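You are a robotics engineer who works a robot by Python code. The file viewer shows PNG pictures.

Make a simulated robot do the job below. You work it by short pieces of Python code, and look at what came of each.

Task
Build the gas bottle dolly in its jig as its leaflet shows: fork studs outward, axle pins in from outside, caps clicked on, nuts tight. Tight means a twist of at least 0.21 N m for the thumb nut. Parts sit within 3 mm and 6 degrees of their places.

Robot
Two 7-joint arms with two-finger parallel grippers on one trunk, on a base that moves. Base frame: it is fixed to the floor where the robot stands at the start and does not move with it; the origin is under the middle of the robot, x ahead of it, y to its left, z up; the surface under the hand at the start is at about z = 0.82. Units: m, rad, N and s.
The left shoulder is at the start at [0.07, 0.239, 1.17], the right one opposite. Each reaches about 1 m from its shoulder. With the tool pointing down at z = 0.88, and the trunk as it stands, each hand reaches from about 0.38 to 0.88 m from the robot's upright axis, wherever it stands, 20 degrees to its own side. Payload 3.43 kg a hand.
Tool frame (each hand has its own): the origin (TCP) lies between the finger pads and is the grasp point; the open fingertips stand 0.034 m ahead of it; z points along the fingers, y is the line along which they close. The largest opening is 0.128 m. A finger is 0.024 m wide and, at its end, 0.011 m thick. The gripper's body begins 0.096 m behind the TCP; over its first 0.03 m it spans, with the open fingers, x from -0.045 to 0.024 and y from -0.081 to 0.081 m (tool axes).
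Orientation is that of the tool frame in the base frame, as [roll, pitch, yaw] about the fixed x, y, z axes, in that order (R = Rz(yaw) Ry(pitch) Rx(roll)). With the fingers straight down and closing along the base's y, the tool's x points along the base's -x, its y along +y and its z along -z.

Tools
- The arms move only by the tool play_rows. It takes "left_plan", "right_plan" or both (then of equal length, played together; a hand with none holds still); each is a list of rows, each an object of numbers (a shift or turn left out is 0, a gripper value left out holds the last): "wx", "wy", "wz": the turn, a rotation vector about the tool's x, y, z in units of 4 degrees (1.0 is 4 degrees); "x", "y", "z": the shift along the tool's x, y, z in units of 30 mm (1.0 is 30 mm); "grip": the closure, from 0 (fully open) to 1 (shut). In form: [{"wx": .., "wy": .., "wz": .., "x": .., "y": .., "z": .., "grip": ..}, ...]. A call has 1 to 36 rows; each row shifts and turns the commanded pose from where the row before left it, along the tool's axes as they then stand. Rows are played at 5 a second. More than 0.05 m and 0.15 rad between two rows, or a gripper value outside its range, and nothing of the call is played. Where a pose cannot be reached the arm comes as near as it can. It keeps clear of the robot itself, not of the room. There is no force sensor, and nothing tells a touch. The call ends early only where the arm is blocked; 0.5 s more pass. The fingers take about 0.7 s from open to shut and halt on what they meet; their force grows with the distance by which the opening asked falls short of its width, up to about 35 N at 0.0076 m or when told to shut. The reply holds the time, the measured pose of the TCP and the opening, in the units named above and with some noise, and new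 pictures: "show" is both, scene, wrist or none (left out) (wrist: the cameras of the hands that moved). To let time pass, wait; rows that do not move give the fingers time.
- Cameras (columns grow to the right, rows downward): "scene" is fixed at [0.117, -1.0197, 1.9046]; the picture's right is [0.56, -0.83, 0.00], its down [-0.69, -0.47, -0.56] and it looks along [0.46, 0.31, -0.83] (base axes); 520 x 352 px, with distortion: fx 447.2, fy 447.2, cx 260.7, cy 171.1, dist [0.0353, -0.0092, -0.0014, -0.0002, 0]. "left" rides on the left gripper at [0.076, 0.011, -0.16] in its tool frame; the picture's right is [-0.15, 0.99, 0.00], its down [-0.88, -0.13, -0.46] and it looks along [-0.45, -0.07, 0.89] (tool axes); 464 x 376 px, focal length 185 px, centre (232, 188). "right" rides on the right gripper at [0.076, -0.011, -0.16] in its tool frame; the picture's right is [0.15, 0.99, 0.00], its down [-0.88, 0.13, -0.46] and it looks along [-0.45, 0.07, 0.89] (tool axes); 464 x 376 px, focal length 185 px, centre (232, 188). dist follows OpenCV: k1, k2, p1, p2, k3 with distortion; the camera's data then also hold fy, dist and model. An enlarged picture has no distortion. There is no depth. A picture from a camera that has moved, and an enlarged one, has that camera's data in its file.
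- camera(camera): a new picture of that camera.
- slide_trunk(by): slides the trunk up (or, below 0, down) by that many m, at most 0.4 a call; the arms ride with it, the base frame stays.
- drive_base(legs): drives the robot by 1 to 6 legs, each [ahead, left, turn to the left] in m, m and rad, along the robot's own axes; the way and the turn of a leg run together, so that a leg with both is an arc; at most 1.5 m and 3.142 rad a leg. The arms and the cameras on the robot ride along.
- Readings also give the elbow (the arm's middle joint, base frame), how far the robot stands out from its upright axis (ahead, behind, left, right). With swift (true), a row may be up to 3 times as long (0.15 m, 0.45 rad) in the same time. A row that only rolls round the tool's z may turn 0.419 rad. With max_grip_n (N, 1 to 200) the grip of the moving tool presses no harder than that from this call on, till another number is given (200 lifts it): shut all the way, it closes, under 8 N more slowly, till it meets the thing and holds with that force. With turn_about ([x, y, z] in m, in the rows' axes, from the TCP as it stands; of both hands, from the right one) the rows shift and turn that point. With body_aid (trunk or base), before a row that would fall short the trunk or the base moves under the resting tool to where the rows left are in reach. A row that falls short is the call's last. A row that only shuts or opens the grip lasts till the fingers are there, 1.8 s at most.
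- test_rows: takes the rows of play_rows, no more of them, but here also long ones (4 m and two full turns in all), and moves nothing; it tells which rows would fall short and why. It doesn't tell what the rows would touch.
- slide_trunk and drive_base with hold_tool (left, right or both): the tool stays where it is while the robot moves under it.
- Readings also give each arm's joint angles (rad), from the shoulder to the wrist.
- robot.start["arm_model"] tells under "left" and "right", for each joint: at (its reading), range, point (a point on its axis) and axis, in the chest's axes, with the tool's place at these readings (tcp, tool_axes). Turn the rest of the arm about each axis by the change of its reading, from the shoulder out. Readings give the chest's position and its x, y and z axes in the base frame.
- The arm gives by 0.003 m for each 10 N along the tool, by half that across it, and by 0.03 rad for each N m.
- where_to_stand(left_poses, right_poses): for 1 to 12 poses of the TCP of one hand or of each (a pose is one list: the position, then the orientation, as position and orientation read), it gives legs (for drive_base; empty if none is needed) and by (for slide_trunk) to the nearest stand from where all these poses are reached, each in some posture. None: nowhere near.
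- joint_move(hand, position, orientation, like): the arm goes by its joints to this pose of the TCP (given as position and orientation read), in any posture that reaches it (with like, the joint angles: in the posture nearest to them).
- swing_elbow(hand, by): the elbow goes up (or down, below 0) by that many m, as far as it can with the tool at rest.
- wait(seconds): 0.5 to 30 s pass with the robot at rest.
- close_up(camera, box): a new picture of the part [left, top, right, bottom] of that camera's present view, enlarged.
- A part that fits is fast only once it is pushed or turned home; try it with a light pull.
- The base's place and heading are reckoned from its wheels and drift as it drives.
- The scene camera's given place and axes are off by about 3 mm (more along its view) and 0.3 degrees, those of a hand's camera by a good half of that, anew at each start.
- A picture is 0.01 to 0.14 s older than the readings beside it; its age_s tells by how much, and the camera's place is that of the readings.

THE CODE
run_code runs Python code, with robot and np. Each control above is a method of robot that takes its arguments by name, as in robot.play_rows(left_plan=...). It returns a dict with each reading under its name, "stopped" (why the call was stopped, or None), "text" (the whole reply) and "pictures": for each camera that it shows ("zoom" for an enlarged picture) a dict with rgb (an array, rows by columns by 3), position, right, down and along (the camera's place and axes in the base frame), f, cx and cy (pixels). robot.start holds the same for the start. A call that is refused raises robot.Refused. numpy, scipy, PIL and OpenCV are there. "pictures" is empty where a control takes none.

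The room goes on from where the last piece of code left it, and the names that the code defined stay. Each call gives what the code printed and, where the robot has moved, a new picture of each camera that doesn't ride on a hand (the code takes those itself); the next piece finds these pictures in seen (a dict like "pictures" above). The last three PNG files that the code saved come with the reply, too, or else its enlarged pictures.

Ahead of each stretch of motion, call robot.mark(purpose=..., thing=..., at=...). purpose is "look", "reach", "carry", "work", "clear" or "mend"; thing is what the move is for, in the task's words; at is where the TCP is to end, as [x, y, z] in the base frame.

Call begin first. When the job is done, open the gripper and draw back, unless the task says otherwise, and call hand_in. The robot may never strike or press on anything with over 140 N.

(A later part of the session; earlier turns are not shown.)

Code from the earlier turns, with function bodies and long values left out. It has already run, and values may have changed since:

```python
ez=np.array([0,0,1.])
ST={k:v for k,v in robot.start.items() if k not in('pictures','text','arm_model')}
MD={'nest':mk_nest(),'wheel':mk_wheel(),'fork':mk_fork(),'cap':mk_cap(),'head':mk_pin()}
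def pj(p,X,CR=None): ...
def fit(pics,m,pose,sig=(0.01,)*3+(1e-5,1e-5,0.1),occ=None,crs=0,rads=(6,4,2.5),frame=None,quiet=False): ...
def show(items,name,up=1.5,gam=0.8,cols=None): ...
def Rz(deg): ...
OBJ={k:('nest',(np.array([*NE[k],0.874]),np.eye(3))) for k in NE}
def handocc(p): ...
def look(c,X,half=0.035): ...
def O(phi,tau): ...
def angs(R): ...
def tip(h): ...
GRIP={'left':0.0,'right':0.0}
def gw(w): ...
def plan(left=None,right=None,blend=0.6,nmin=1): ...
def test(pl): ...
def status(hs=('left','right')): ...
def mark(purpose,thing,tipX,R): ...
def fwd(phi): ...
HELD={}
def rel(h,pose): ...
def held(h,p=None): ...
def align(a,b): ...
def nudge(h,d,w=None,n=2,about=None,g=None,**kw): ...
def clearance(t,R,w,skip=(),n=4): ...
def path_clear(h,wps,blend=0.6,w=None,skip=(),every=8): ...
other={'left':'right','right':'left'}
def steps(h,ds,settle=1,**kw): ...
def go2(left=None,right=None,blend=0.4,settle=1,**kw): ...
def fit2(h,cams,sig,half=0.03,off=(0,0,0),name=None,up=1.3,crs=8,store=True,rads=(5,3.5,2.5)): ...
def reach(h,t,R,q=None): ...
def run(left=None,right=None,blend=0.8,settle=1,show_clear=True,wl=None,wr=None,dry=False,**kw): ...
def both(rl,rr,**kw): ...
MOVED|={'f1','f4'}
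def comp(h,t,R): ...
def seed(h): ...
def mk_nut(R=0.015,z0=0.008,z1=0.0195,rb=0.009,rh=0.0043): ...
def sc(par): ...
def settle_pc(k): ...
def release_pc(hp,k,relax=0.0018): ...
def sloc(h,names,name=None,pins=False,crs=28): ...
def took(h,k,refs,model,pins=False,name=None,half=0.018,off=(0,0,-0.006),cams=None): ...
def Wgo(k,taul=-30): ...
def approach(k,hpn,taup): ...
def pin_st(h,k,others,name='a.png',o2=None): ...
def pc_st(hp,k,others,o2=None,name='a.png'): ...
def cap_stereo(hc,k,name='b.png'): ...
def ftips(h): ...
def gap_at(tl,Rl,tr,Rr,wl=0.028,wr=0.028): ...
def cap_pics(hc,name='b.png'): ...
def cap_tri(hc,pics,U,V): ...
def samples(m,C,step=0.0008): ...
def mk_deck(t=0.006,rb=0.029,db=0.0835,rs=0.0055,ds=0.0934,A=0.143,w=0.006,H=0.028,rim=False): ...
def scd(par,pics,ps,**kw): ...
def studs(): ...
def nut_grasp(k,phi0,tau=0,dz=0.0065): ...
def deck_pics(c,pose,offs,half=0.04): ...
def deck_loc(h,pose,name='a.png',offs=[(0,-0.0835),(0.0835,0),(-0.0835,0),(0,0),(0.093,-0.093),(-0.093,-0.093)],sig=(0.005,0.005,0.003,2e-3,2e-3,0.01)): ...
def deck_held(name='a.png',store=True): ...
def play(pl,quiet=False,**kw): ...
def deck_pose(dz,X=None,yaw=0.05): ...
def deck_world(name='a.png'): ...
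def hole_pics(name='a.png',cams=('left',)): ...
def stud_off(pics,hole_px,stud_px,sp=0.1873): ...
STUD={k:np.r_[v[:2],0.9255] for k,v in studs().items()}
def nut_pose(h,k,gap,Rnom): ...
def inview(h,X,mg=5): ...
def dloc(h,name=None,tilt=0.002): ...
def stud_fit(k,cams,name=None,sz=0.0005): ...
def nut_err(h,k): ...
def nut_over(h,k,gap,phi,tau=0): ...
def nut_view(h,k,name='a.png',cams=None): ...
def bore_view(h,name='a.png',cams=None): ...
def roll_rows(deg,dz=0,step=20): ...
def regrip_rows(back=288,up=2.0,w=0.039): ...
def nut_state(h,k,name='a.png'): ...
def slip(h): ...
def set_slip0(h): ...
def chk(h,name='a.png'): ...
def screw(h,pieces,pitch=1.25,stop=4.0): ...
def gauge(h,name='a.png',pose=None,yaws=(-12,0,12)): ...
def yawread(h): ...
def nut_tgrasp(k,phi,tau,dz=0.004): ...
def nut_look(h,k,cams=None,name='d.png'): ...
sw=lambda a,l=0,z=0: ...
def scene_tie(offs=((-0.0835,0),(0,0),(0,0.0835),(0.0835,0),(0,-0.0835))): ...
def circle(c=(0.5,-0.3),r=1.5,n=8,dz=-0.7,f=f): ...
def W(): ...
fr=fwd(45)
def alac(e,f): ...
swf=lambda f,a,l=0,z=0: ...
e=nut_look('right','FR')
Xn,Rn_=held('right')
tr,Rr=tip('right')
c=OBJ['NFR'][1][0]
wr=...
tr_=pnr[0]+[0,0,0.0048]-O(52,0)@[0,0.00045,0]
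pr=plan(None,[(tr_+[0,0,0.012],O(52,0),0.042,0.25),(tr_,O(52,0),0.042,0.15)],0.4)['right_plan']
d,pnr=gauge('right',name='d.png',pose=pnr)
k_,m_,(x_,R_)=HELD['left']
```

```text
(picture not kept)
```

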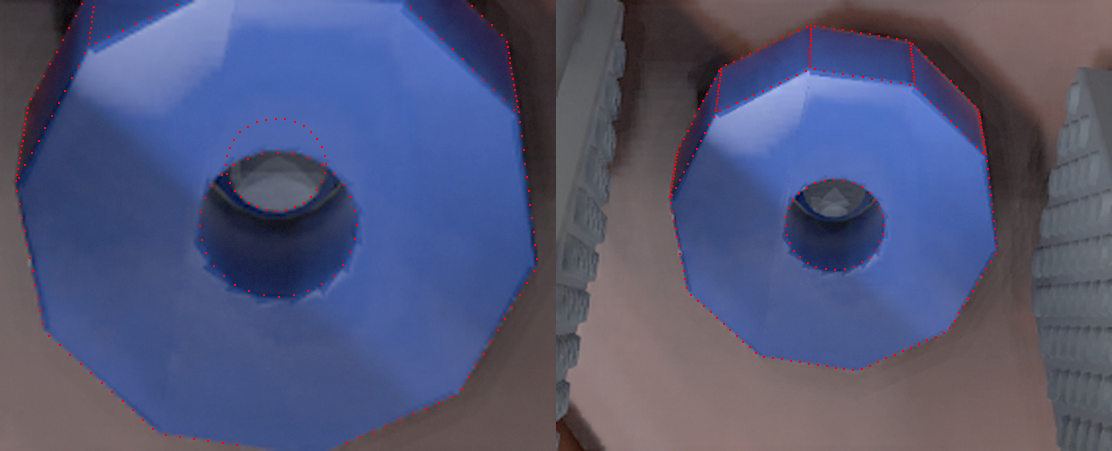

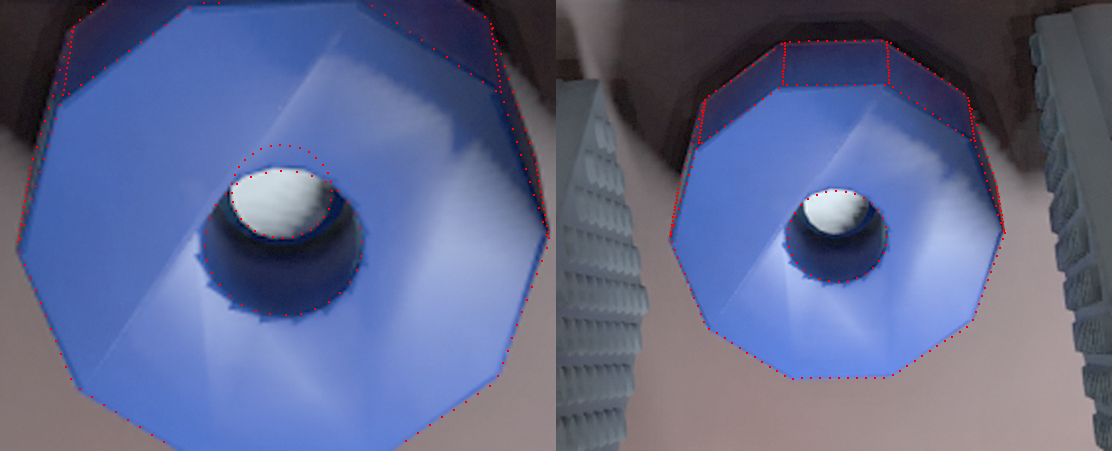

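```python
print([gap_at(STUD['NL']+[0,0,-0.005],O(262-315*s,0),STUD['FR']+[0,0,-0.005],O(-263+315*s,0),0.03,0.04) for s in np.linspace(0,1,12)])
print([gap_at(STUD['NL']+[0,0,-0.005],O(-53+315*s,0),STUD['FR']+[0,0,-0.005],O(52-315*s,0),0.04,0.03) for s in np.linspace(0,1,12)])
both([dict(z=-0.8/30),{}],[dict(x=-1.0/30,y=0.35/30,z=-0.7/30),{}])
both([dict(grip=1.0)],[dict(grip=1.0)],max_grip_n=20)
OBJ.pop('NFR');HELD['right']=('n3',MD['nut'],(np.array([0,0.00045,0.0055]),rel('right',pnr)[1]))
play({'right_plan':[dict(z=1.2/30),dict(z=1.2/30)]+roll_rows(315,1.0,step=22.5)+[{}]},quiet=True)
d=chk('right','d.png');print(ST['left_opening'])
```

```text
[90, 113, 91, 61, 63, 61, 72, 60, 64, 58, 88, 115]
[115, 88, 58, 64, 60, 72, 61, 63, 61, 91, 113, 90]
  gauge: tip 7.55 mm under top; fit 109; in hand [0.37 0.66 6.15] nut yaw mod 36: 9.7
  slip -15.2 open 0.0269 j7 2.40 hand [96.88 -0.02  0.28]
0.0269
at 443 s; pictures: scene, d.png
```

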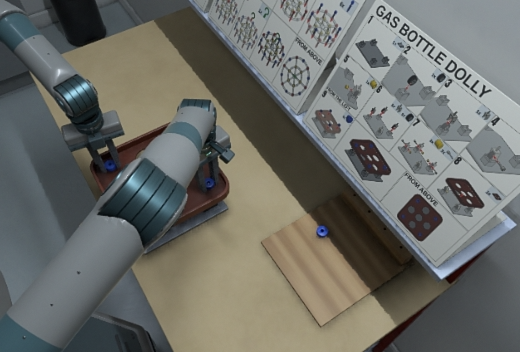

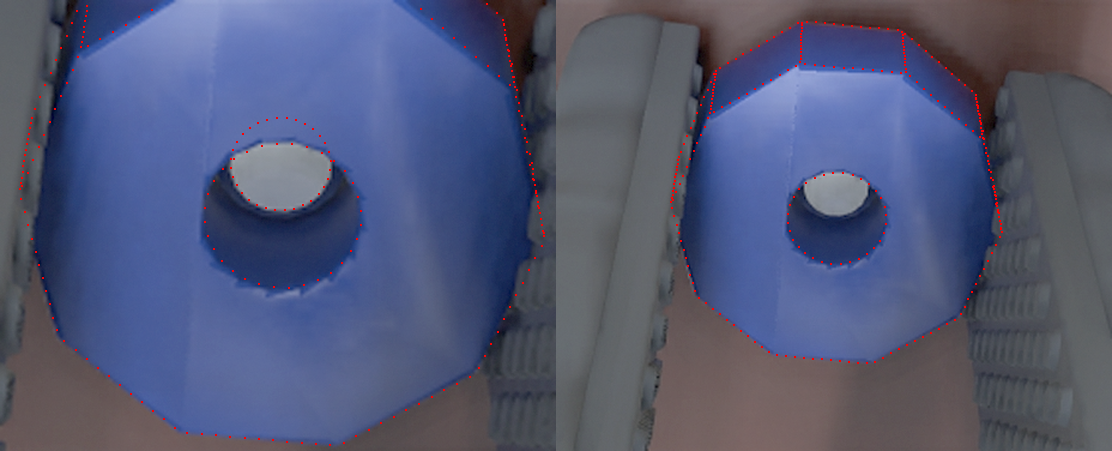

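```python
print(ST['clock'],GRIP,list(HELD));status()
d=chk('left','b.png');d=chk('right','d.png')
```

```text
442.7 {'left': 1.0, 'right': 1.0} ['left', 'right']
left tip [ 0.5415 -0.105   0.919 ] [-98.48  -0.1    0.16] open 0.0269 q [ 2.1   1.1  -2.15  2.43 -1.5   1.33  2.78] elb [0.43 0.21 1.27]
right tip [ 0.7297 -0.2941  0.9197] [96.88 -0.02  0.28] open 0.0269 q [ 2.06 -0.25 -2.34  1.26 -0.7   1.02  2.4 ] elb [ 0.54 -0.53  1.35]
  gauge: tip 7.50 mm under top; fit 113; in hand [-0.72  0.13  5.4 ] nut yaw mod 36: 21.9
  slip -167.6 open 0.0269 j7 2.77 hand [-98.48  -0.1    0.16]
  gauge: tip 7.60 mm under top; fit 106; in hand [0.45 0.63 5.89] nut yaw mod 36: 10.4
  slip -14.5 open 0.0269 j7 2.40 hand [96.88 -0.02  0.28]
at 443 s; pictures: b.png, d.png
```

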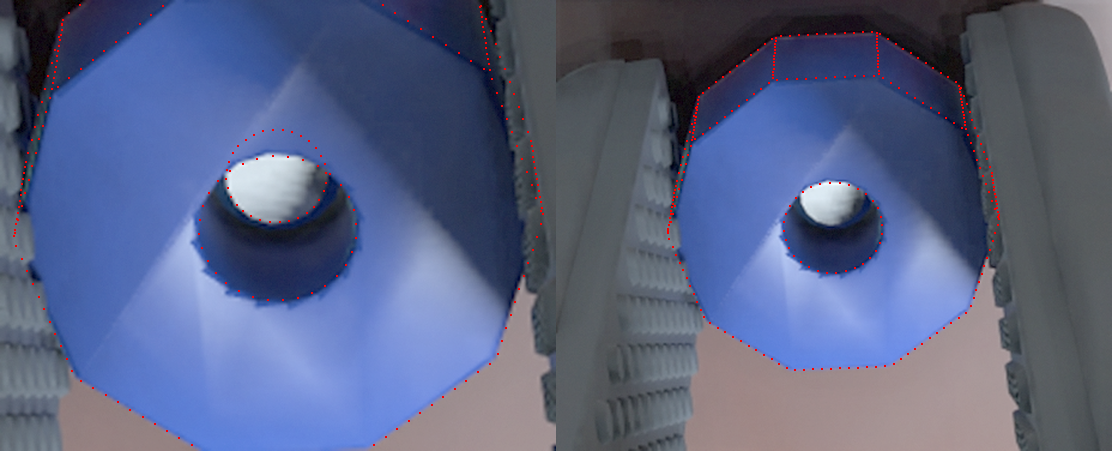

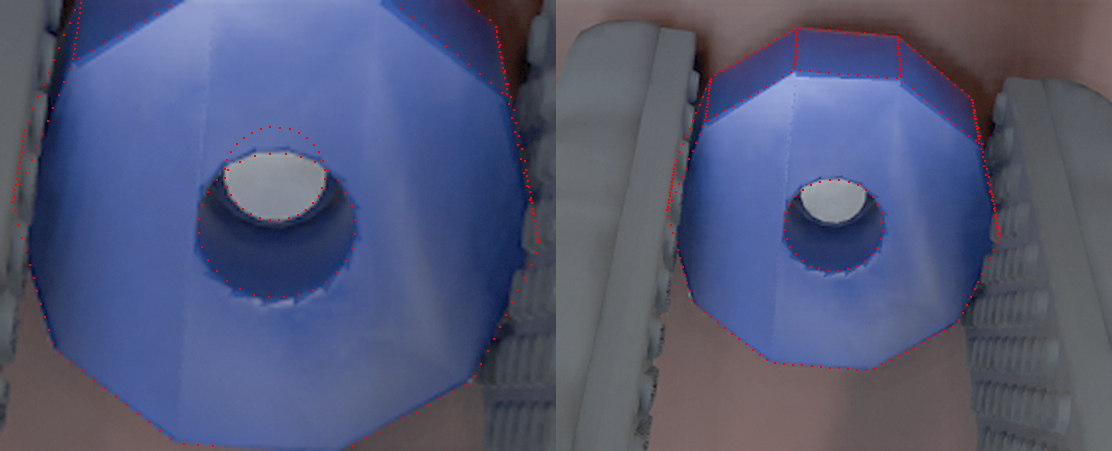

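```python
TOT={'left':307,'right':315}
def unw(h,deg):
    k_,m_,(x_,R_)=HELD[h];HELD[h]=(k_,m_,(x_,Rz(deg)@R_))
def half(s,deg=315,back=315,up=0.0,close=True):
    """hand s screws, the other opens and winds back"""
    o=other[s]
    pl={o:([dict(z=-up/30)] if up else [])+[dict(grip=gw(0.039))],s:([{}] if up else [])+[dict(grip=1.0)]}
    both(pl['left'],pl['right'],max_grip_n=20)
    pl={s:roll_rows(deg,1.25*deg/360,step=22.6)+[{}],o:roll_rows(-back,0,step=22.6)+[{}]}
    r=both(pl['left'],pl['right']);TOT[s]+=deg;unw(o,back)
    print(s,'total',TOT[s]);d=chk(s,'b.png' if s=='left' else 'd.png');return d
half('left',up=2.2);d=chk('right','d.png');status()
```

```text
left total 622
  gauge: tip 6.60 mm under top; fit 113; in hand [-0.75  0.08  5.44] nut yaw mod 36: 31.2
  slip -167.4 open 0.0269 j7 -2.72 hand [-53.37   0.04   0.01]
  gauge: tip 7.40 mm under top; fit 172; in hand [0.26 0.35 4.84] nut yaw mod 36: 10.1
  slip 30.4 open 0.039 j7 -2.82 hand [51.7  -0.15  0.04]
left tip [ 0.5416 -0.1052  0.9179] [-53.37   0.04   0.01] open 0.0269 q [ 2.04  1.12 -2.07  2.43 -1.5   1.37 -2.72] elb [0.43 0.21 1.25]
right tip [ 0.73   -0.2959  0.918 ] [51.7  -0.15  0.04] open 0.039 q [ 1.68 -0.06 -1.7   1.27 -1.42  1.48 -2.82] elb [ 0.58 -0.6   1.22]
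at 447 s; pictures: scene, b.png, d.png
```

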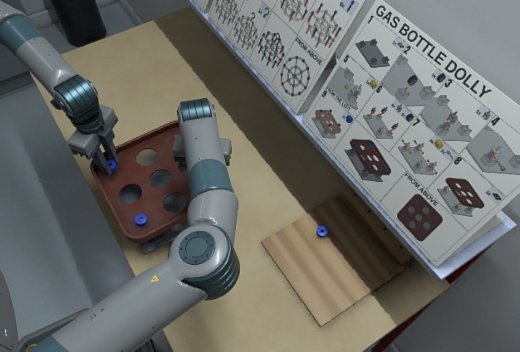

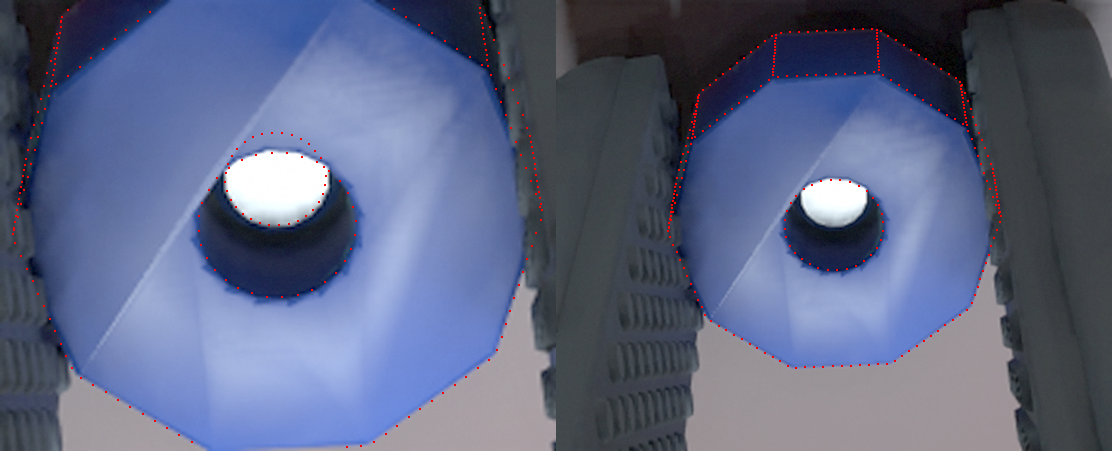

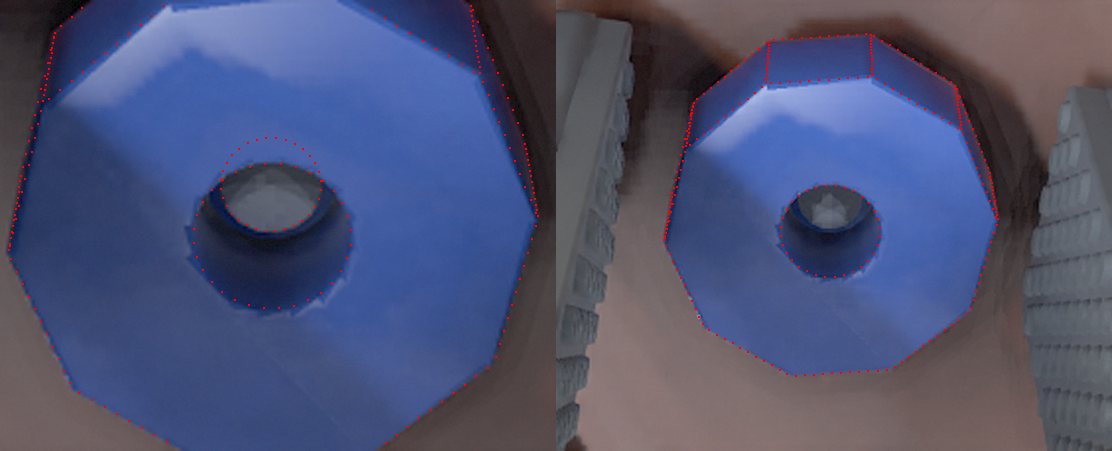

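```python
def ok(h,d):
    x=HELD[h][2][0];return abs(x[0])<0.0025 and 0.003<x[2]<0.008 and ST[h+'_opening']<0.0292
for s in('right','left','right'):
    d=half(s)
    if not ok(s,d):print('stop');break
status()
```

```text
right total 630
  gauge: tip 6.50 mm under top; fit 129; in hand [0.5  0.64 5.08] nut yaw mod 36: 18.9
  slip 30.4 open 0.0272 j7 2.54 hand [96.5  -0.44  0.1 ]
left total 937
  gauge: tip 5.40 mm under top; fit 111; in hand [-0.7   0.06  5.41] nut yaw mod 36: 4.0
  slip -122.3 open 0.0273 j7 -2.73 hand [-53.72   0.36  -0.31]
right total 945
  gauge: tip 5.25 mm under top; fit 120; in hand [0.36 0.63 4.67] nut yaw mod 36: 28.5
  slip 75.7 open 0.0272 j7 2.54 hand [96.76 -0.36  0.31]
left tip [ 0.5408 -0.1053  0.9172] [-98.48   0.19  -0.08] open 0.039 q [ 2.09  1.1  -2.15  2.43 -1.51  1.33  2.78] elb [0.43 0.2  1.27]
right tip [ 0.7289 -0.2959  0.9152] [96.76 -0.36  0.31] open 0.0272 q [ 1.95 -0.17 -2.14  1.26 -0.97  1.14  2.54] elb [ 0.56 -0.56  1.31]
at 462 s; pictures: scene, b.png, d.png
```

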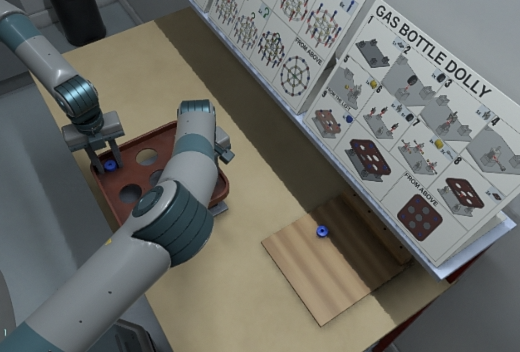

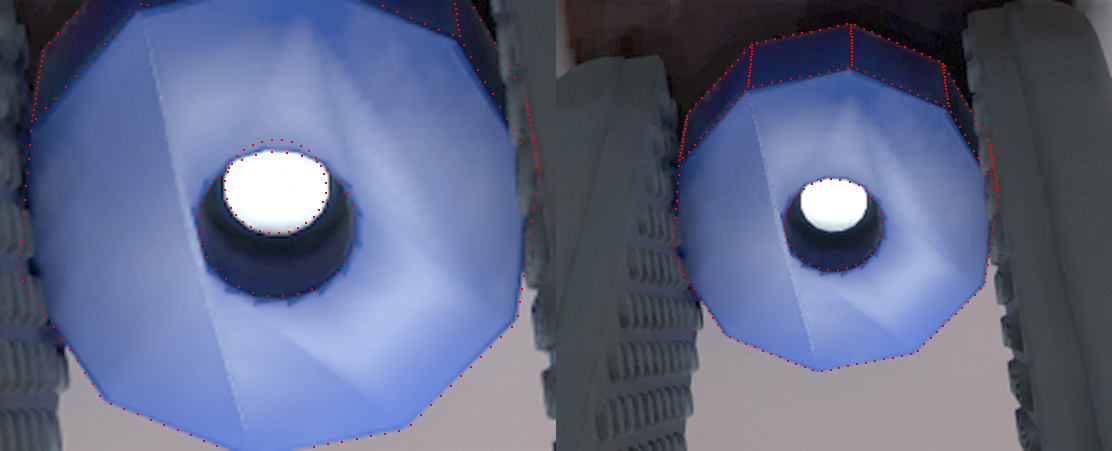

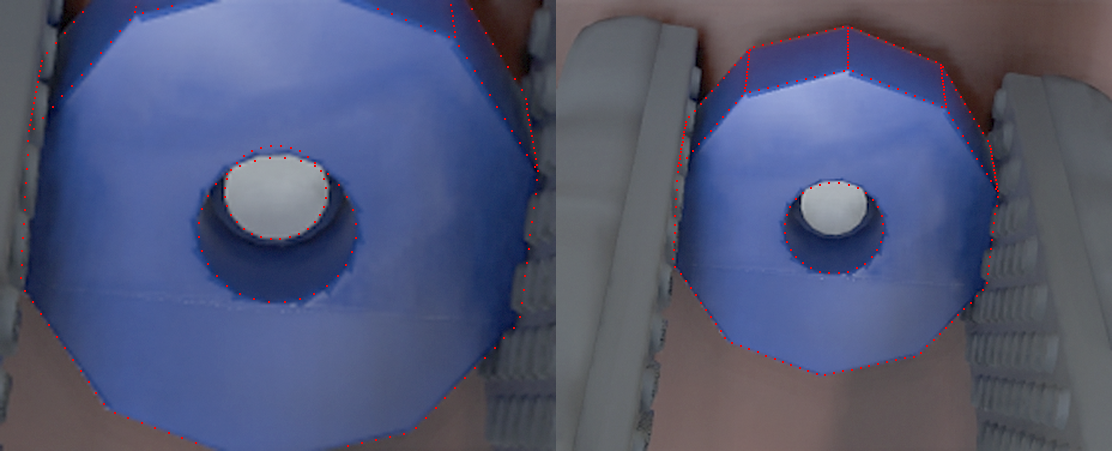

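```python
d=half('left',up=0.7);d=half('right');status()
```

```text
left total 1252
  gauge: tip 4.25 mm under top; fit 102; in hand [-0.64 -0.01  5.71] nut yaw mod 36: 14.7
  slip -75.7 open 0.0271 j7 -2.72 hand [-53.59   0.11  -0.16]
right total 1260
  gauge: tip 4.30 mm under top; fit 128; in hand [0.81 0.63 4.75] nut yaw mod 36: 1.9
  slip 120.9 open 0.0269 j7 2.55 hand [97.05 -0.26  0.18]
left tip [ 0.5418 -0.1051  0.9151] [-98.28   0.13   0.09] open 0.0394 q [ 2.08  1.1  -2.15  2.43 -1.52  1.33  2.78] elb [0.43 0.21 1.27]
right tip [ 0.7302 -0.2941  0.9149] [97.05 -0.26  0.18] open 0.0269 q [ 1.94 -0.16 -2.12  1.26 -0.99  1.16  2.55] elb [ 0.56 -0.56  1.31]
at 472 s; pictures: scene, b.png, d.png
```

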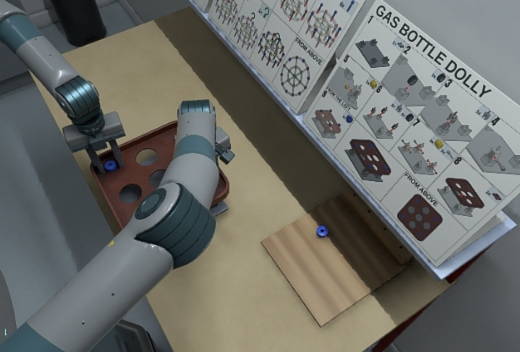

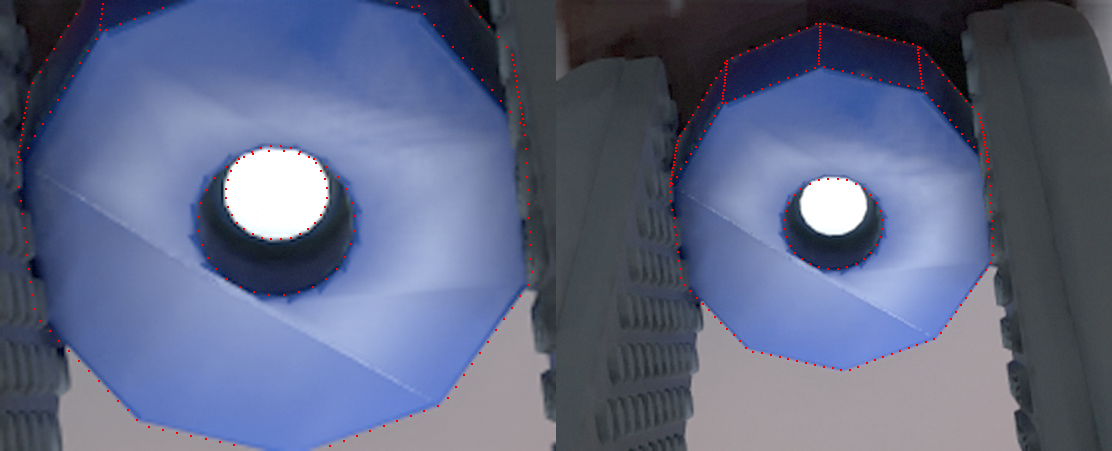

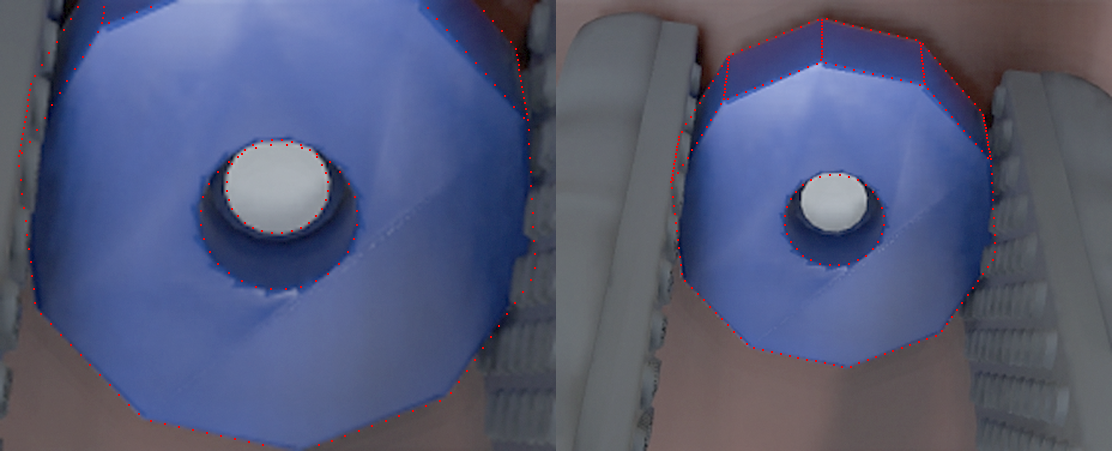

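```python
Y0={'left':-98.4,'right':None};DONE={'left':0,'right':0}
def lag(h):return (angs(tip(h)[1])[0]-(Y0[h]-DONE[h])+180)%360-180
play({'right_plan':[dict(z=-0.5/30),dict(grip=gw(0.039))]},quiet=True)
play({'left_plan':[dict(grip=1.0)]},quiet=True,max_grip_n=200)
both(roll_rows(165,0.5,step=14)+[{}],roll_rows(-270,0,step=22.6)+[{}]);unw('right',270);DONE['left']=165
Y0['right']=angs(tip('right')[1])[0];print('right start',Y0['right'])
d=chk('left','b.png');print('lag %.2f'%lag('left'))
def tighten(h,piece=12,nmax=8,stop=0.65):
    s0=slip(h)
    for i in range(nmax):
        play({h+'_plan':roll_rows(piece,0.04,step=6.1)},quiet=True);DONE[h]+=piece
        d=chk(h,'b.png' if h=='left' else 'd.png');s=(slip(h)-s0+18)%36-18;L=lag(h);print('   turned',DONE[h],'lag %.2f slip %.1f'%(L,s))
        if L>stop or abs(s)>4:break
if lag('left')<0.65:tighten('left')
```

```text
right start 6.67
  gauge: tip 3.90 mm under top; fit 109; in hand [-1.21 -0.13  4.97] nut yaw mod 36: 30.3
  slip -30.2 open 0.0268 j7 -0.11 hand [96.47 -0.33  0.09]
lag -0.13
  gauge: tip 4.05 mm under top; fit 104; in hand [-1.21 -0.08  4.75] nut yaw mod 36: 18.6
  slip -30.1 open 0.0268 j7 -0.30 hand [84.73 -0.13  0.13]
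   turned 177 lag 0.13 slip 0.1
  gauge: tip 3.85 mm under top; fit 96; in hand [-1.03 -0.02  4.48] nut yaw mod 36: 6.6
  slip -30.0 open 0.0268 j7 -0.52 hand [72.51 -0.04  0.14]
   turned 189 lag -0.09 slip 0.2
  gauge: tip 3.60 mm under top; fit 98; in hand [-0.91 -0.04  4.45] nut yaw mod 36: 30.8
  slip -29.8 open 0.0268 j7 -0.73 hand [60.58 -0.09  0.19]
   turned 201 lag -0.02 slip 0.4
  gauge: tip 3.60 mm under top; fit 102; in hand [-0.9  -0.06  4.49] nut yaw mod 36: 18.9
  slip -30.1 open 0.0268 j7 -0.93 hand [49.01 -0.12  0.12]
   turned 213 lag 0.41 slip 0.1
  gauge: tip 3.50 mm under top; fit 116; in hand [-0.7  -0.1   4.39] nut yaw mod 36: 6.3
  slip -30.9 open 0.0268 j7 -1.13 hand [37.25 -0.03 -0.01]
   turned 225 lag 0.65 slip -0.7
  gauge: tip 3.40 mm under top; fit 143; in hand [-0.18  0.03  3.78] nut yaw mod 36: 31.9
  slip -29.8 open 0.0269 j7 -1.34 hand [25.73 -0.1   0.03]
   turned 237 lag 1.13 slip 0.3
at 482 s; pictures: scene, b.png
```

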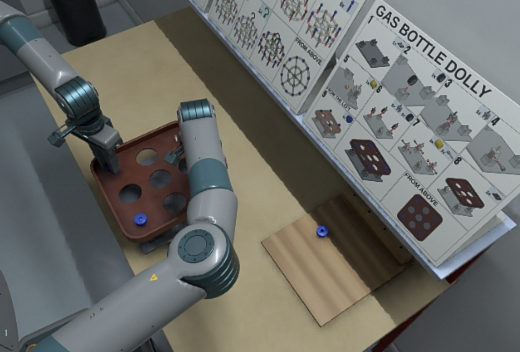

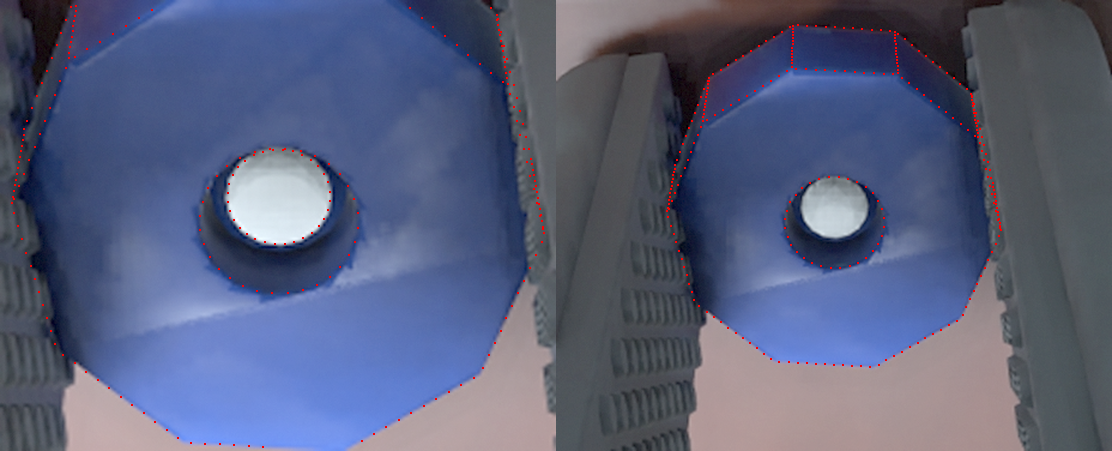

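```python
Xn,Rn_=held('left');HELD.pop('left');OBJ['NNL']=('nut',(np.r_[STUD['NL'][:2],0.9114],Rn_));NLYAW=np.degrees(np.arctan2(Rn_[1,0],Rn_[0,0]))%36
play({'left_plan':[dict(wz=-0.27),dict(grip=gw(0.04))]},quiet=True)
play({'right_plan':[dict(grip=1.0)]},quiet=True,max_grip_n=200)
both([dict(z=-10/30),dict(z=-20/30),dict(z=-20/30)],roll_rows(180,0.5,step=15)+[{}]);DONE['right']=180
d=chk('right','d.png');print('lag %.2f'%lag('right'))
if lag('right')<0.8:tighten('right',stop=0.85)
```

```text
gauge: tip 3.60 mm under top; fit 113; in hand [0.33 0.53 5.58] nut yaw mod 36: 0.5
  slip -150.4 open 0.0268 j7 1.06 hand [-173.1     0.1     0.42]
lag 0.23
  gauge: tip 3.50 mm under top; fit 111; in hand [0.29 0.54 5.7 ] nut yaw mod 36: 23.8
  slip -150.9 open 0.0268 j7 1.26 hand [174.71   0.07   0.34]
   turned 192 lag 0.04 slip -0.4
  gauge: tip 3.60 mm under top; fit 113; in hand [0.22 0.51 5.8 ] nut yaw mod 36: 12.4
  slip -150.9 open 0.0268 j7 1.45 hand [163.38   0.03   0.38]
   turned 204 lag 0.71 slip -0.5
  gauge: tip 3.60 mm under top; fit 111; in hand [0.29 0.55 5.6 ] nut yaw mod 36: 1.0
  slip -150.7 open 0.0268 j7 1.65 hand [151.69   0.09   0.43]
   turned 216 lag 1.02 slip -0.3
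at 489 s; pictures: scene, d.png
```

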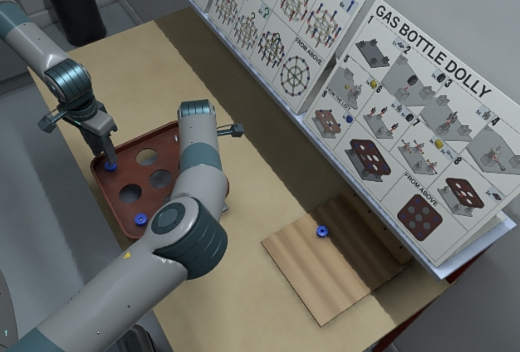

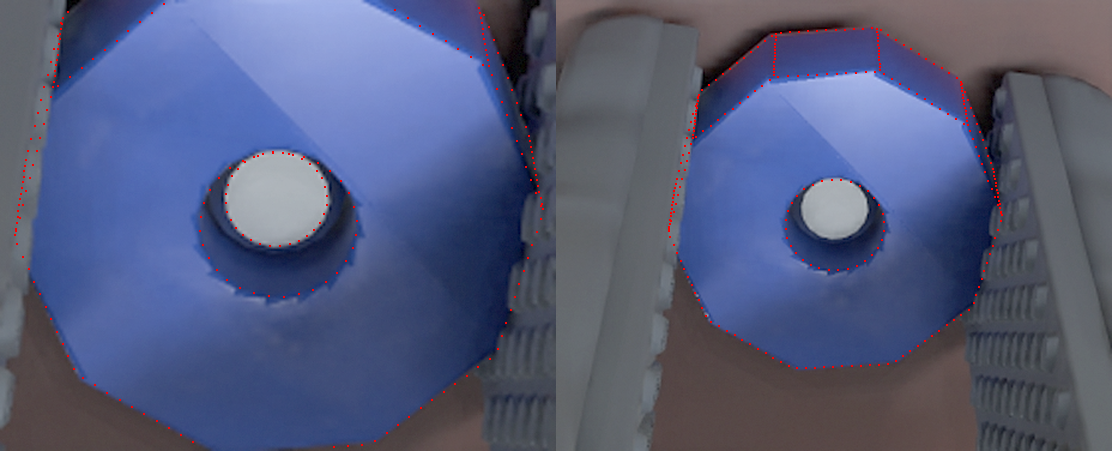

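```python
Xn,Rn_=held('right');HELD.pop('right');OBJ['NFR']=('nut',(np.r_[STUD['FR'][:2],0.9114],Rn_));FRYAW=np.degrees(np.arctan2(Rn_[1,0],Rn_[0,0]))%36
g2,R2=nut_tgrasp('n2',-15,32,0.005);p2_=g2-R2[:,2]*0.05+[0,0,0.008]
print(clearance(g2,R2,0.044,skip=('n2',)),reach('left',g2,R2,q=[1.53,0.06,-1.83,1.11,-1.97,0.91,-2.22]))
def W():
    tl,Rl=tip('left');tr,Rr=tip('right')
    wr=[(tr+[0,0,0.012],Rr,None,0.3),(tr+[0,0,0.065],Rr,None,0.8),(np.array([0.66,-0.50,1.02]),O(175,0),None),(np.array([0.58,-0.68,1.02]),O(200,0),None,0.35)]
    wl=[(tl+[0.004,-0.002,0.012],Rl,None,0.04),(np.array([0.68,-0.24,1.02]),O(10,12),0.044,0.8),(np.array([0.83,-0.46,0.98]),O(-10,29),0.044,0.9),(comp('left',p2_,R2),R2,0.044,0.5)]
    return wl,wr
seed('left');wl,wr=W();g_=GRIP['right'];GRIP['right']=gw(0.04);run(wl,wr,dry=True);GRIP['right']=g_
for phi in(-30,-15,0,15,30,60,90):
    x=R2.T@(OBJ['n2'][1][0]-g2);R=O(phi,32);t=STUD['FL']-[0,0,0.011]-R@x;e_,q=reach('left',t,R,q=[1.5,1.0,-1.5,2.0,-2.0,1.3,-1.8]);print('FL',phi,e_,q,clearance(t,R,0.037,skip=('FFL',),n=2))
q=np.array([1.6,0.9,-1.6,1.8,-1.5,1.5,0.0])
for phi in(180,240,270,290,300):
    e_,q=reach('left',STUD['FL']+[0,0,-0.005],O(phi,0),q=q);print(phi,e_,q)
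```

```text
[(60.5, 'rack', 0), (66.1, 'shelf', 8), (88.3, 'deck', 8), (115.1, 'NFR', 8)] (np.float64(0.0), array([ 1.52, -0.  , -1.8 ,  1.04, -1.99,  1.03, -2.08]))
left: 33:deck0/999 33:deck0/999 35:deck0/999 38:deck0/999 40:deck0/999 43:deck0/999 48:deck0/999 59:NNL0/999 69:NNL0/999 68:deck2/999 59:deck2/999 48:deck0/999 46:deck0/999 76:deck1/999 77:shelf5/999 72:shelf5/999 67:shelf5/999 41:n20/999 36:n20/999
right: 4:NFR0/999 4:NFR0/999 14:deck2/999 49:deck2/999 64:deck2/999 77:deck2/999 112:deck3/999 143:deck3/999 163:deck3/999 178:deck3/999 181:shelf6/999 182:shelf6/999 185:shelf6/999 187:shelf6/999 190:shelf6/999
gap [119, 118, 119, 141, 167, 159, 128, 94, 58, 64, 60, 96, 112, 118]
test 29 rows: every row is in reach
FL -30 0.0 [ 1.51  1.23 -1.53  2.18 -1.91  1.09 -2.54] [(5.2, 'deck', 0), (16.8, 'WFL', 2)]
FL -15 0.0 [ 1.51  1.17 -1.53  2.25 -2.06  1.24 -2.16] [(6.2, 'deck', 1), (16.8, 'WFL', 0)]
FL 0 0.0 [ 1.55  1.09 -1.59  2.27 -2.14  1.4  -1.81] [(6.3, 'deck', 1), (17.1, 'WFL', 2)]
FL 15 0.1 [ 1.64  0.99 -1.69  2.26 -2.15  1.54 -1.49] [(6.8, 'deck', 0), (16.8, 'WFL', 2)]
FL 30 0.0 [ 1.73  0.88 -1.82  2.21 -2.08  1.63 -1.18] [(6.3, 'deck', 0), (16.8, 'WFL', 0)]
FL 60 0.0 [ 1.85  0.69 -1.99  2.02 -1.84  1.7  -0.7 ] [(5.1, 'deck', 2), (16.7, 'WFL', 0)]
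FL 90 0.0 [ 1.87  0.57 -2.05  1.77 -1.57  1.74 -0.36] [(6.5, 'deck', 3), (19.7, 'WFL', 0)]
180 0.0 [ 1.71  0.91 -1.71  1.8  -1.49  1.53  0.98]
240 0.0 [ 1.74  0.91 -1.74  1.8  -1.48  1.51  2.03]
270 0.1 [ 1.75  0.91 -1.76  1.8  -1.48  1.5   2.55]
290 0.1 [ 1.77  0.91 -1.79  1.8  -1.47  1.48  2.89]
300 27.7 [ 1.83  0.9  -1.87  1.8  -1.44  1.44  2.97]
at 489 s; pictures: scene
```

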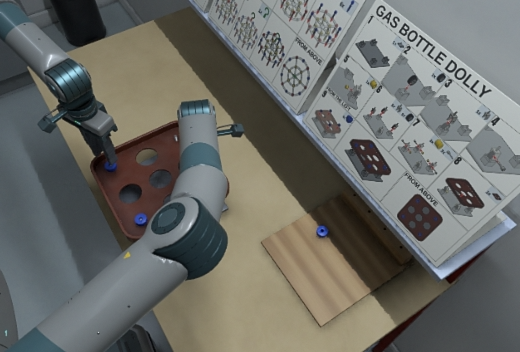

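```python
def W():
    tl,Rl=tip('left');tr,Rr=tip('right')
    wr=[(tr+[0,0,0.012],Rr,None,0.3),(tr+[0,0,0.065],Rr,None,0.8),(np.array([0.66,-0.50,1.02]),O(165,0),None),(np.array([0.58,-0.69,1.02]),O(180,0),None,0.8),(np.array([0.575,-0.70,1.02]),O(180,0),None,0.03)]
    wl=[(tl+[0.004,-0.002,0.012],Rl,None,0.04),(np.array([0.68,-0.24,1.025]),O(10,12),0.044,0.8),(np.array([0.83,-0.46,0.985]),O(-10,29),0.044,0.9),(comp('left',p2_,R2),R2,0.044,0.5)]
    return wl,wr
mark('clear','thumb nut',np.array([0.575,-0.70,1.02]),O(180,0))
play({'right_plan':[dict(wz=-0.25),dict(grip=gw(0.04))]},quiet=True)
seed('left');wl,wr=W();mark('reach','thumb nut',g2,R2)
if run(wl,wr):
    sloc('left',['n2'],name='a.png');status(['left'])
```

```text
left: 33:deck0/999 33:deck0/999 35:deck0/999 38:deck0/999 40:deck0/999 43:deck0/999 49:deck0/999 61:NNL0/999 69:NNL0/999 72:deck2/999 63:deck0/999 53:deck0/999 45:deck0/999 76:deck1/999 75:shelf5/999 71:shelf5/999 67:shelf5/999 44:n20/999 36:n20/999
right: 4:NFR0/999 4:NFR0/999 17:deck2/999 51:deck2/999 65:deck2/999 78:deck2/999 112:deck3/999 160:deck3/999 196:shelf6/999 229:shelf6/999 246:shelf6/999 247:shelf6/999 248:shelf6/999 249:shelf6/999 250:shelf6/999 251:shelf6/999
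gap [120, 119, 120, 150, 186, 181, 179, 186, 174, 138, 130, 128, 126, 129]
test 29 rows: every row is in reach
left tip [ 0.9058 -0.5218  0.8877] [-14.82  32.06  -0.11] open 0.044 q [ 1.7   0.04 -1.97  1.24 -1.86  0.98 -1.93] elb [ 0.63 -0.2   1.22]
right tip [ 0.5739 -0.7005  1.0181] [179.95  -0.04  -0.18] open 0.0398 q [ 2.19  0.92 -2.03  2.13 -1.24  1.43  1.  ] elb [ 0.36 -0.96  1.33]
  loc left [('n2', 137)] [-1.6  1.9 -0.4  0.3  0.2  0.3] 
left tip [ 0.9076 -0.5225  0.8882] [-14.85  32.01  -0.08] open 0.044 q [ 1.7   0.04 -1.97  1.24 -1.86  0.98 -1.93] elb [ 0.63 -0.2   1.22]
at 497 s; pictures: scene, a.png
```

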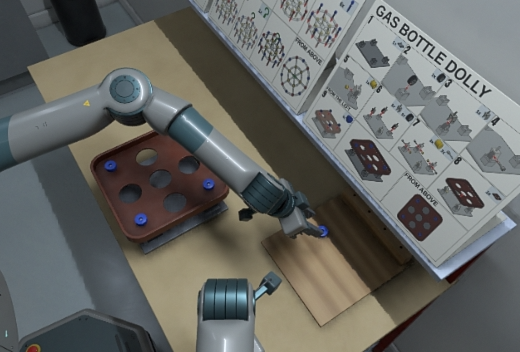

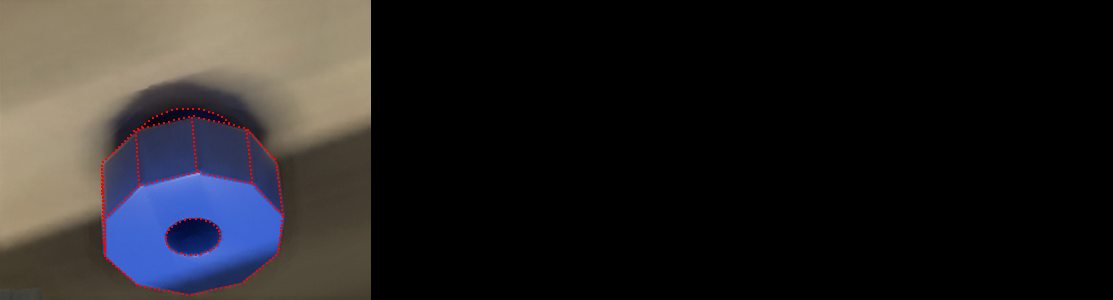

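```python
g2,R2=nut_tgrasp('n2',-15,32,0.0045)
go2([(g2-R2[:,2]*0.02+[0,0,0.003],R2,0.044,0.5),(g2,R2,0.044,0.25)],None,settle=2,quiet=True)
sloc('left',['n2']);g2,R2=nut_tgrasp('n2',-15,32,0.0045);t,R=tip('left');D=g2-t;print('to go',np.round(D*1e3,1),'tool',np.round(R.T@D*1e3,1),angs(R))
pre=rel('left',OBJ['n2'][1])
if np.linalg.norm(D)<0.004:
    rows=(nudge('left',D*0.8,n=1,rows=True) if np.linalg.norm(D)>0.0015 else [])+[dict(grip=1.0)]
    play({'left_plan':rows},quiet=True,max_grip_n=200)
    seed('left');X,Ro=OBJ.pop('n2')[1];MOVED.add('n2');x=R2.T@(X-g2);x[1]=0;HELD['left']=('n2',MD['nut'],(x,R2.T@Ro));best=None
    for y in(-12,0,12):
        HELD['left']=('n2',MD['nut'],(x,R2.T@Ro@Rz(y)));ps0=held('left');p=look('left',ps0[0]+[0,0,0.011],0.024)
        ps,ob=fit([p],MD['nut'],ps0,sig=(0.001,0.0004,0.001,0.005,0.005,0.15),occ=handocc(p),crs=14,frame=tip('left')[1],quiet=True,rads=(8,5,3,2.5))
        _,P,Q,N=ob[0];s=np.exp(-(((pj(p,P@ps[1].T+ps[0])-Q)*N).sum(1))**2).sum()
        if best is None or s>best[0]:best=(s,ps,p)
    HELD['left']=('n2',MD['nut'],rel('left',best[1]));print(ST['left_opening'],best[0],np.round(x*1e3,1),np.round(HELD['left'][2][0]*1e3,1))
    show([(best[2],[(MD['nut'],best[1])],handocc(best[2]))],'b.png',up=1.3,gam=0.7)
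```

```text
loc left [('n2', 143)] [-1.1  3.2  0.4  0.3 -0.   0.5] 
to go [ 0.3  0.7 -1.4] tool [0.6 0.7 1.3] [-14.75  32.05  -0.07]
0.0267 136.09595104372997 [7.3 0.  7.2] [7.3 0.1 8.2]
at 499 s; pictures: scene, b.png
```

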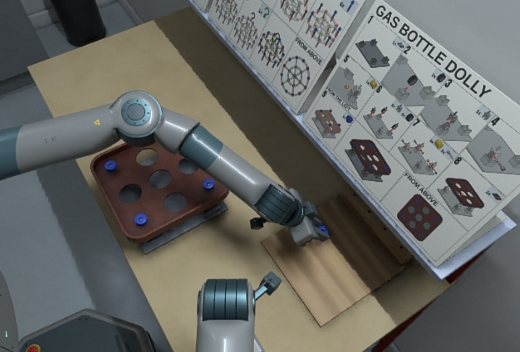

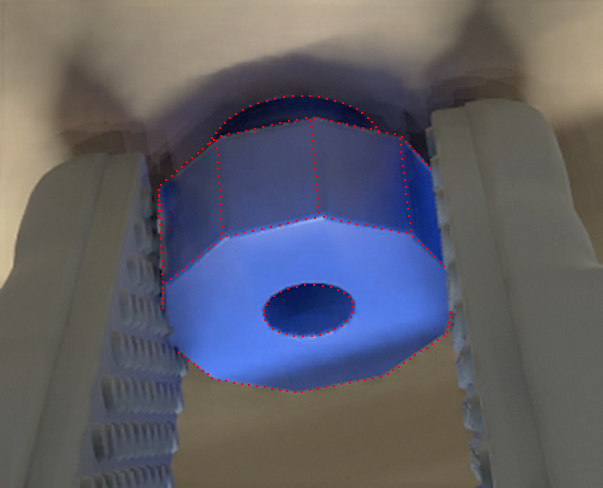

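```python
tl,Rl=tip('left');PH=75;fl=fwd(PH)
hn,Rhn=nut_pose('left','FL',0.028,O(PH,32))
wl=[(tl+[-0.004,0,0.018],Rl,None,0.3),(tl+[-0.045,0.03,0.10],O(-10,32),None,0.8),(np.array([0.81,-0.34,1.015]),O(22,30),None),(np.array([0.735,-0.14,1.01]),O(68,31),None),(comp('left',hn,Rhn),Rhn,None,0.4)]
mark('carry','thumb nut',*nut_pose('left','FL',-0.011,O(PH,32)))
if run(wl,None,wl=0.027):
    dloc('left',name='c.png');fit2('left',['left'],(0.0005,0.0003,0.0005,0.01,0.01,0.03),half=0.024,off=(0,0,0.010),crs=12)
    ps,pp=stud_fit('FL',['left'],sz=1e-5);STUD['FL']=ps[0].copy();e=nut_err('left','FL');alac(e,fl)
    X,R=held('left');pics=[look(c,X-[0,0,0.012],0.04) for c in('left','scene')]
    show([(q,[(MD['nut'],(X,R)),(MD['stud'],(STUD['FL'],np.eye(3)))]) for q in pics],'b.png',up=1.4,gam=0.7)
```

```text
left: 60:rack0/98rack 60:rack0/99rack 61:shelf8/106rack 64:shelf5/128rack 72:shelf5/121deck 69:deck1/69deck 48:deck0/61deck 54:deck0/70deck 54:deck0/69deck 52:deck0/67deck 49:deck2/62deck 36:deck2/45deck 23:deck2/30deck 20:deck2/26deck
test 21 rows: every row is in reach
left tip [ 0.7309 -0.1018  0.9655] [74.78 32.55 -0.54] open 0.0267 q [ 2.02  0.61 -2.15  1.93 -1.62  1.65 -0.53] elb [0.56 0.05 1.32]
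  dloc left [163, 139, 105] med 0.74 deck seen off by [ 2.08 -0.39  0.55] shot [-1.9 -2.2 -0.9 -0.3 -0.2  4.6]
  fit n [234] med px 0.66
  held n2 shift(tool,mm) [ 0.07 -0.05  0.24] turn(tool,deg) [ 0.04  0.24 -0.44]
  stud FL ['left'] [53] off [-1.56  0.4   0.  ]
nut bottom - stud tip [-0.    3.76 26.08] tilt [-0.46 -0.02] yaw 100.6 hand [75.04 32.54 -0.56] open 0.0267 j7 -0.53
  along 3.63 across 0.98 z 26.08
at 503 s; pictures: scene, c.png, b.png
```

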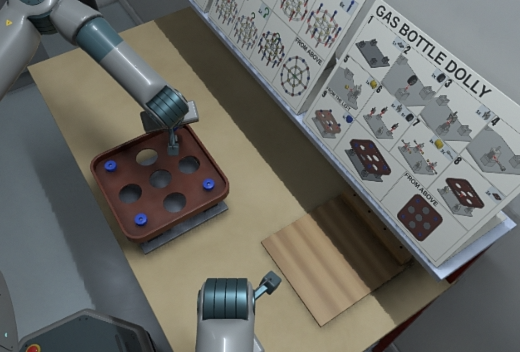

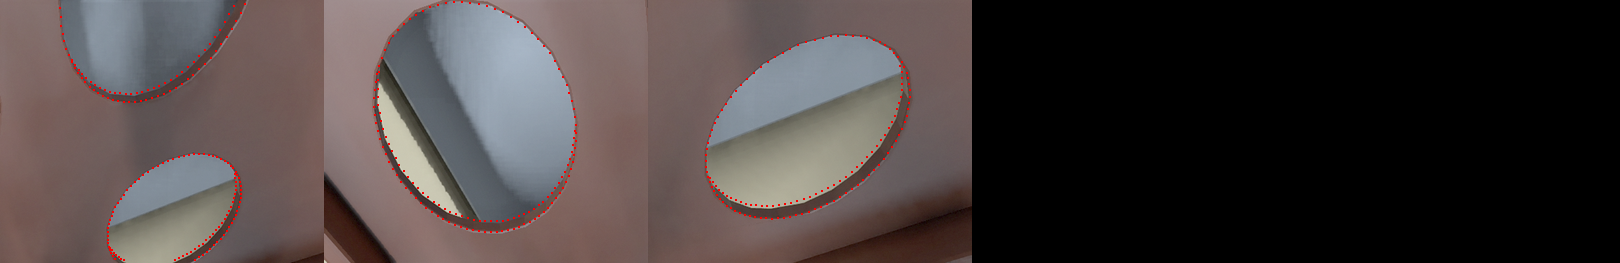

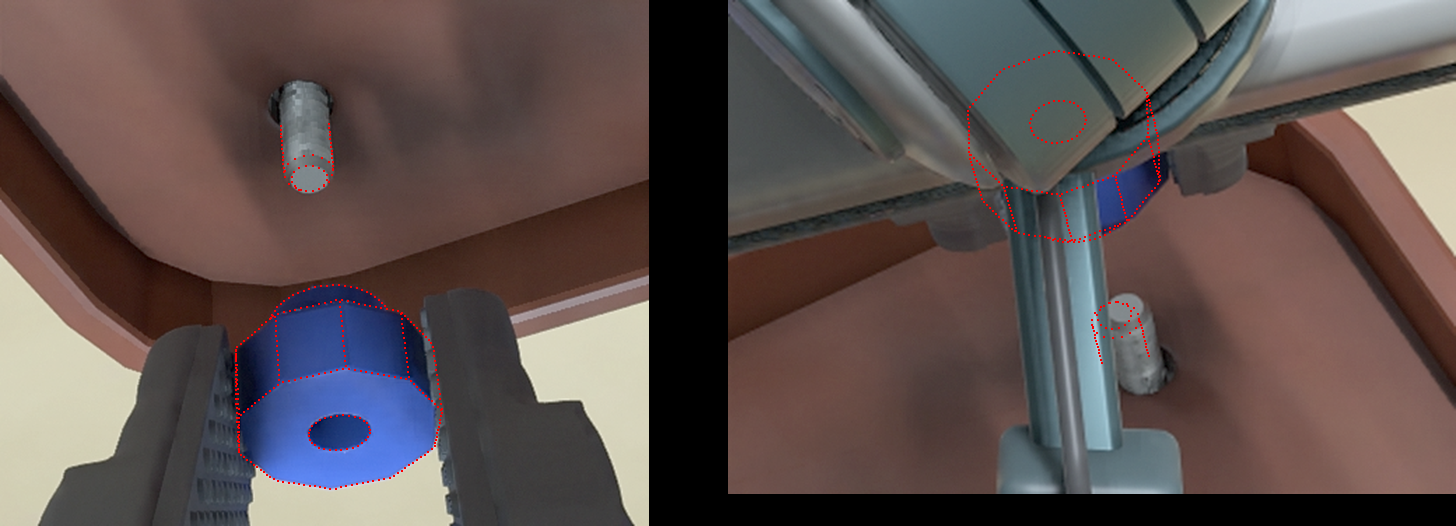

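```python
status()
```

```text
left tip [ 0.7282 -0.1038  0.9645] [75.04 32.54 -0.56] open 0.0267 q [ 2.02  0.61 -2.15  1.93 -1.62  1.65 -0.53] elb [0.56 0.05 1.32]
right tip [ 0.5731 -0.7005  1.0183] [-179.96   -0.17   -0.13] open 0.0398 q [ 2.19  0.92 -2.03  2.13 -1.24  1.43  1.  ] elb [ 0.36 -0.96  1.32]
at 503 s; pictures: none, as the robot has not moved
```

```python
t,R=nut_pose('left','FL',0.0015,O(75,32));t=t+fl*0.002
print(t,angs(R))
mark('carry','thumb nut',t,R)
go2(left=[(t,R,None,0.5)])
e=nut_look('left','FL');alac(e,fl)
```

```text
[ 0.7289 -0.1056  0.9399] [75.   32.4  -0.12]
left tip [ 0.7324 -0.1066  0.9406] [74.78 32.21  0.12] open 0.0267 q [ 1.99  0.59 -2.17  1.91 -1.64  1.61 -0.52] elb [0.57 0.04 1.31]
  dloc left [141, 133, 100] med 0.80 deck seen off by [ 1.73 -1.5  -0.8 ] shot [-1.9 -1.1  0.5  0.1 -0.2  3.8]
  fit n [236] med px 0.54
  held n2 shift(tool,mm) [-0.07 -0.03  0.06] turn(tool,deg) [ 0.04 -0.11  0.06]
nut bottom - stud tip [1.61 0.14 2.77] tilt [0.23 0.01] yaw 100.4 hand [74.99 32.22  0.11] open 0.0267 j7 -0.52
  along 0.55 across -1.52 z 2.77
at 505 s; pictures: scene, z.png, d.png
```

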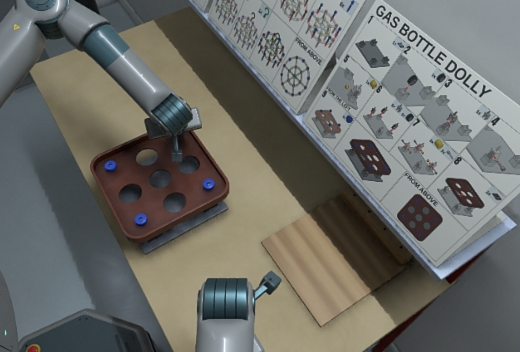

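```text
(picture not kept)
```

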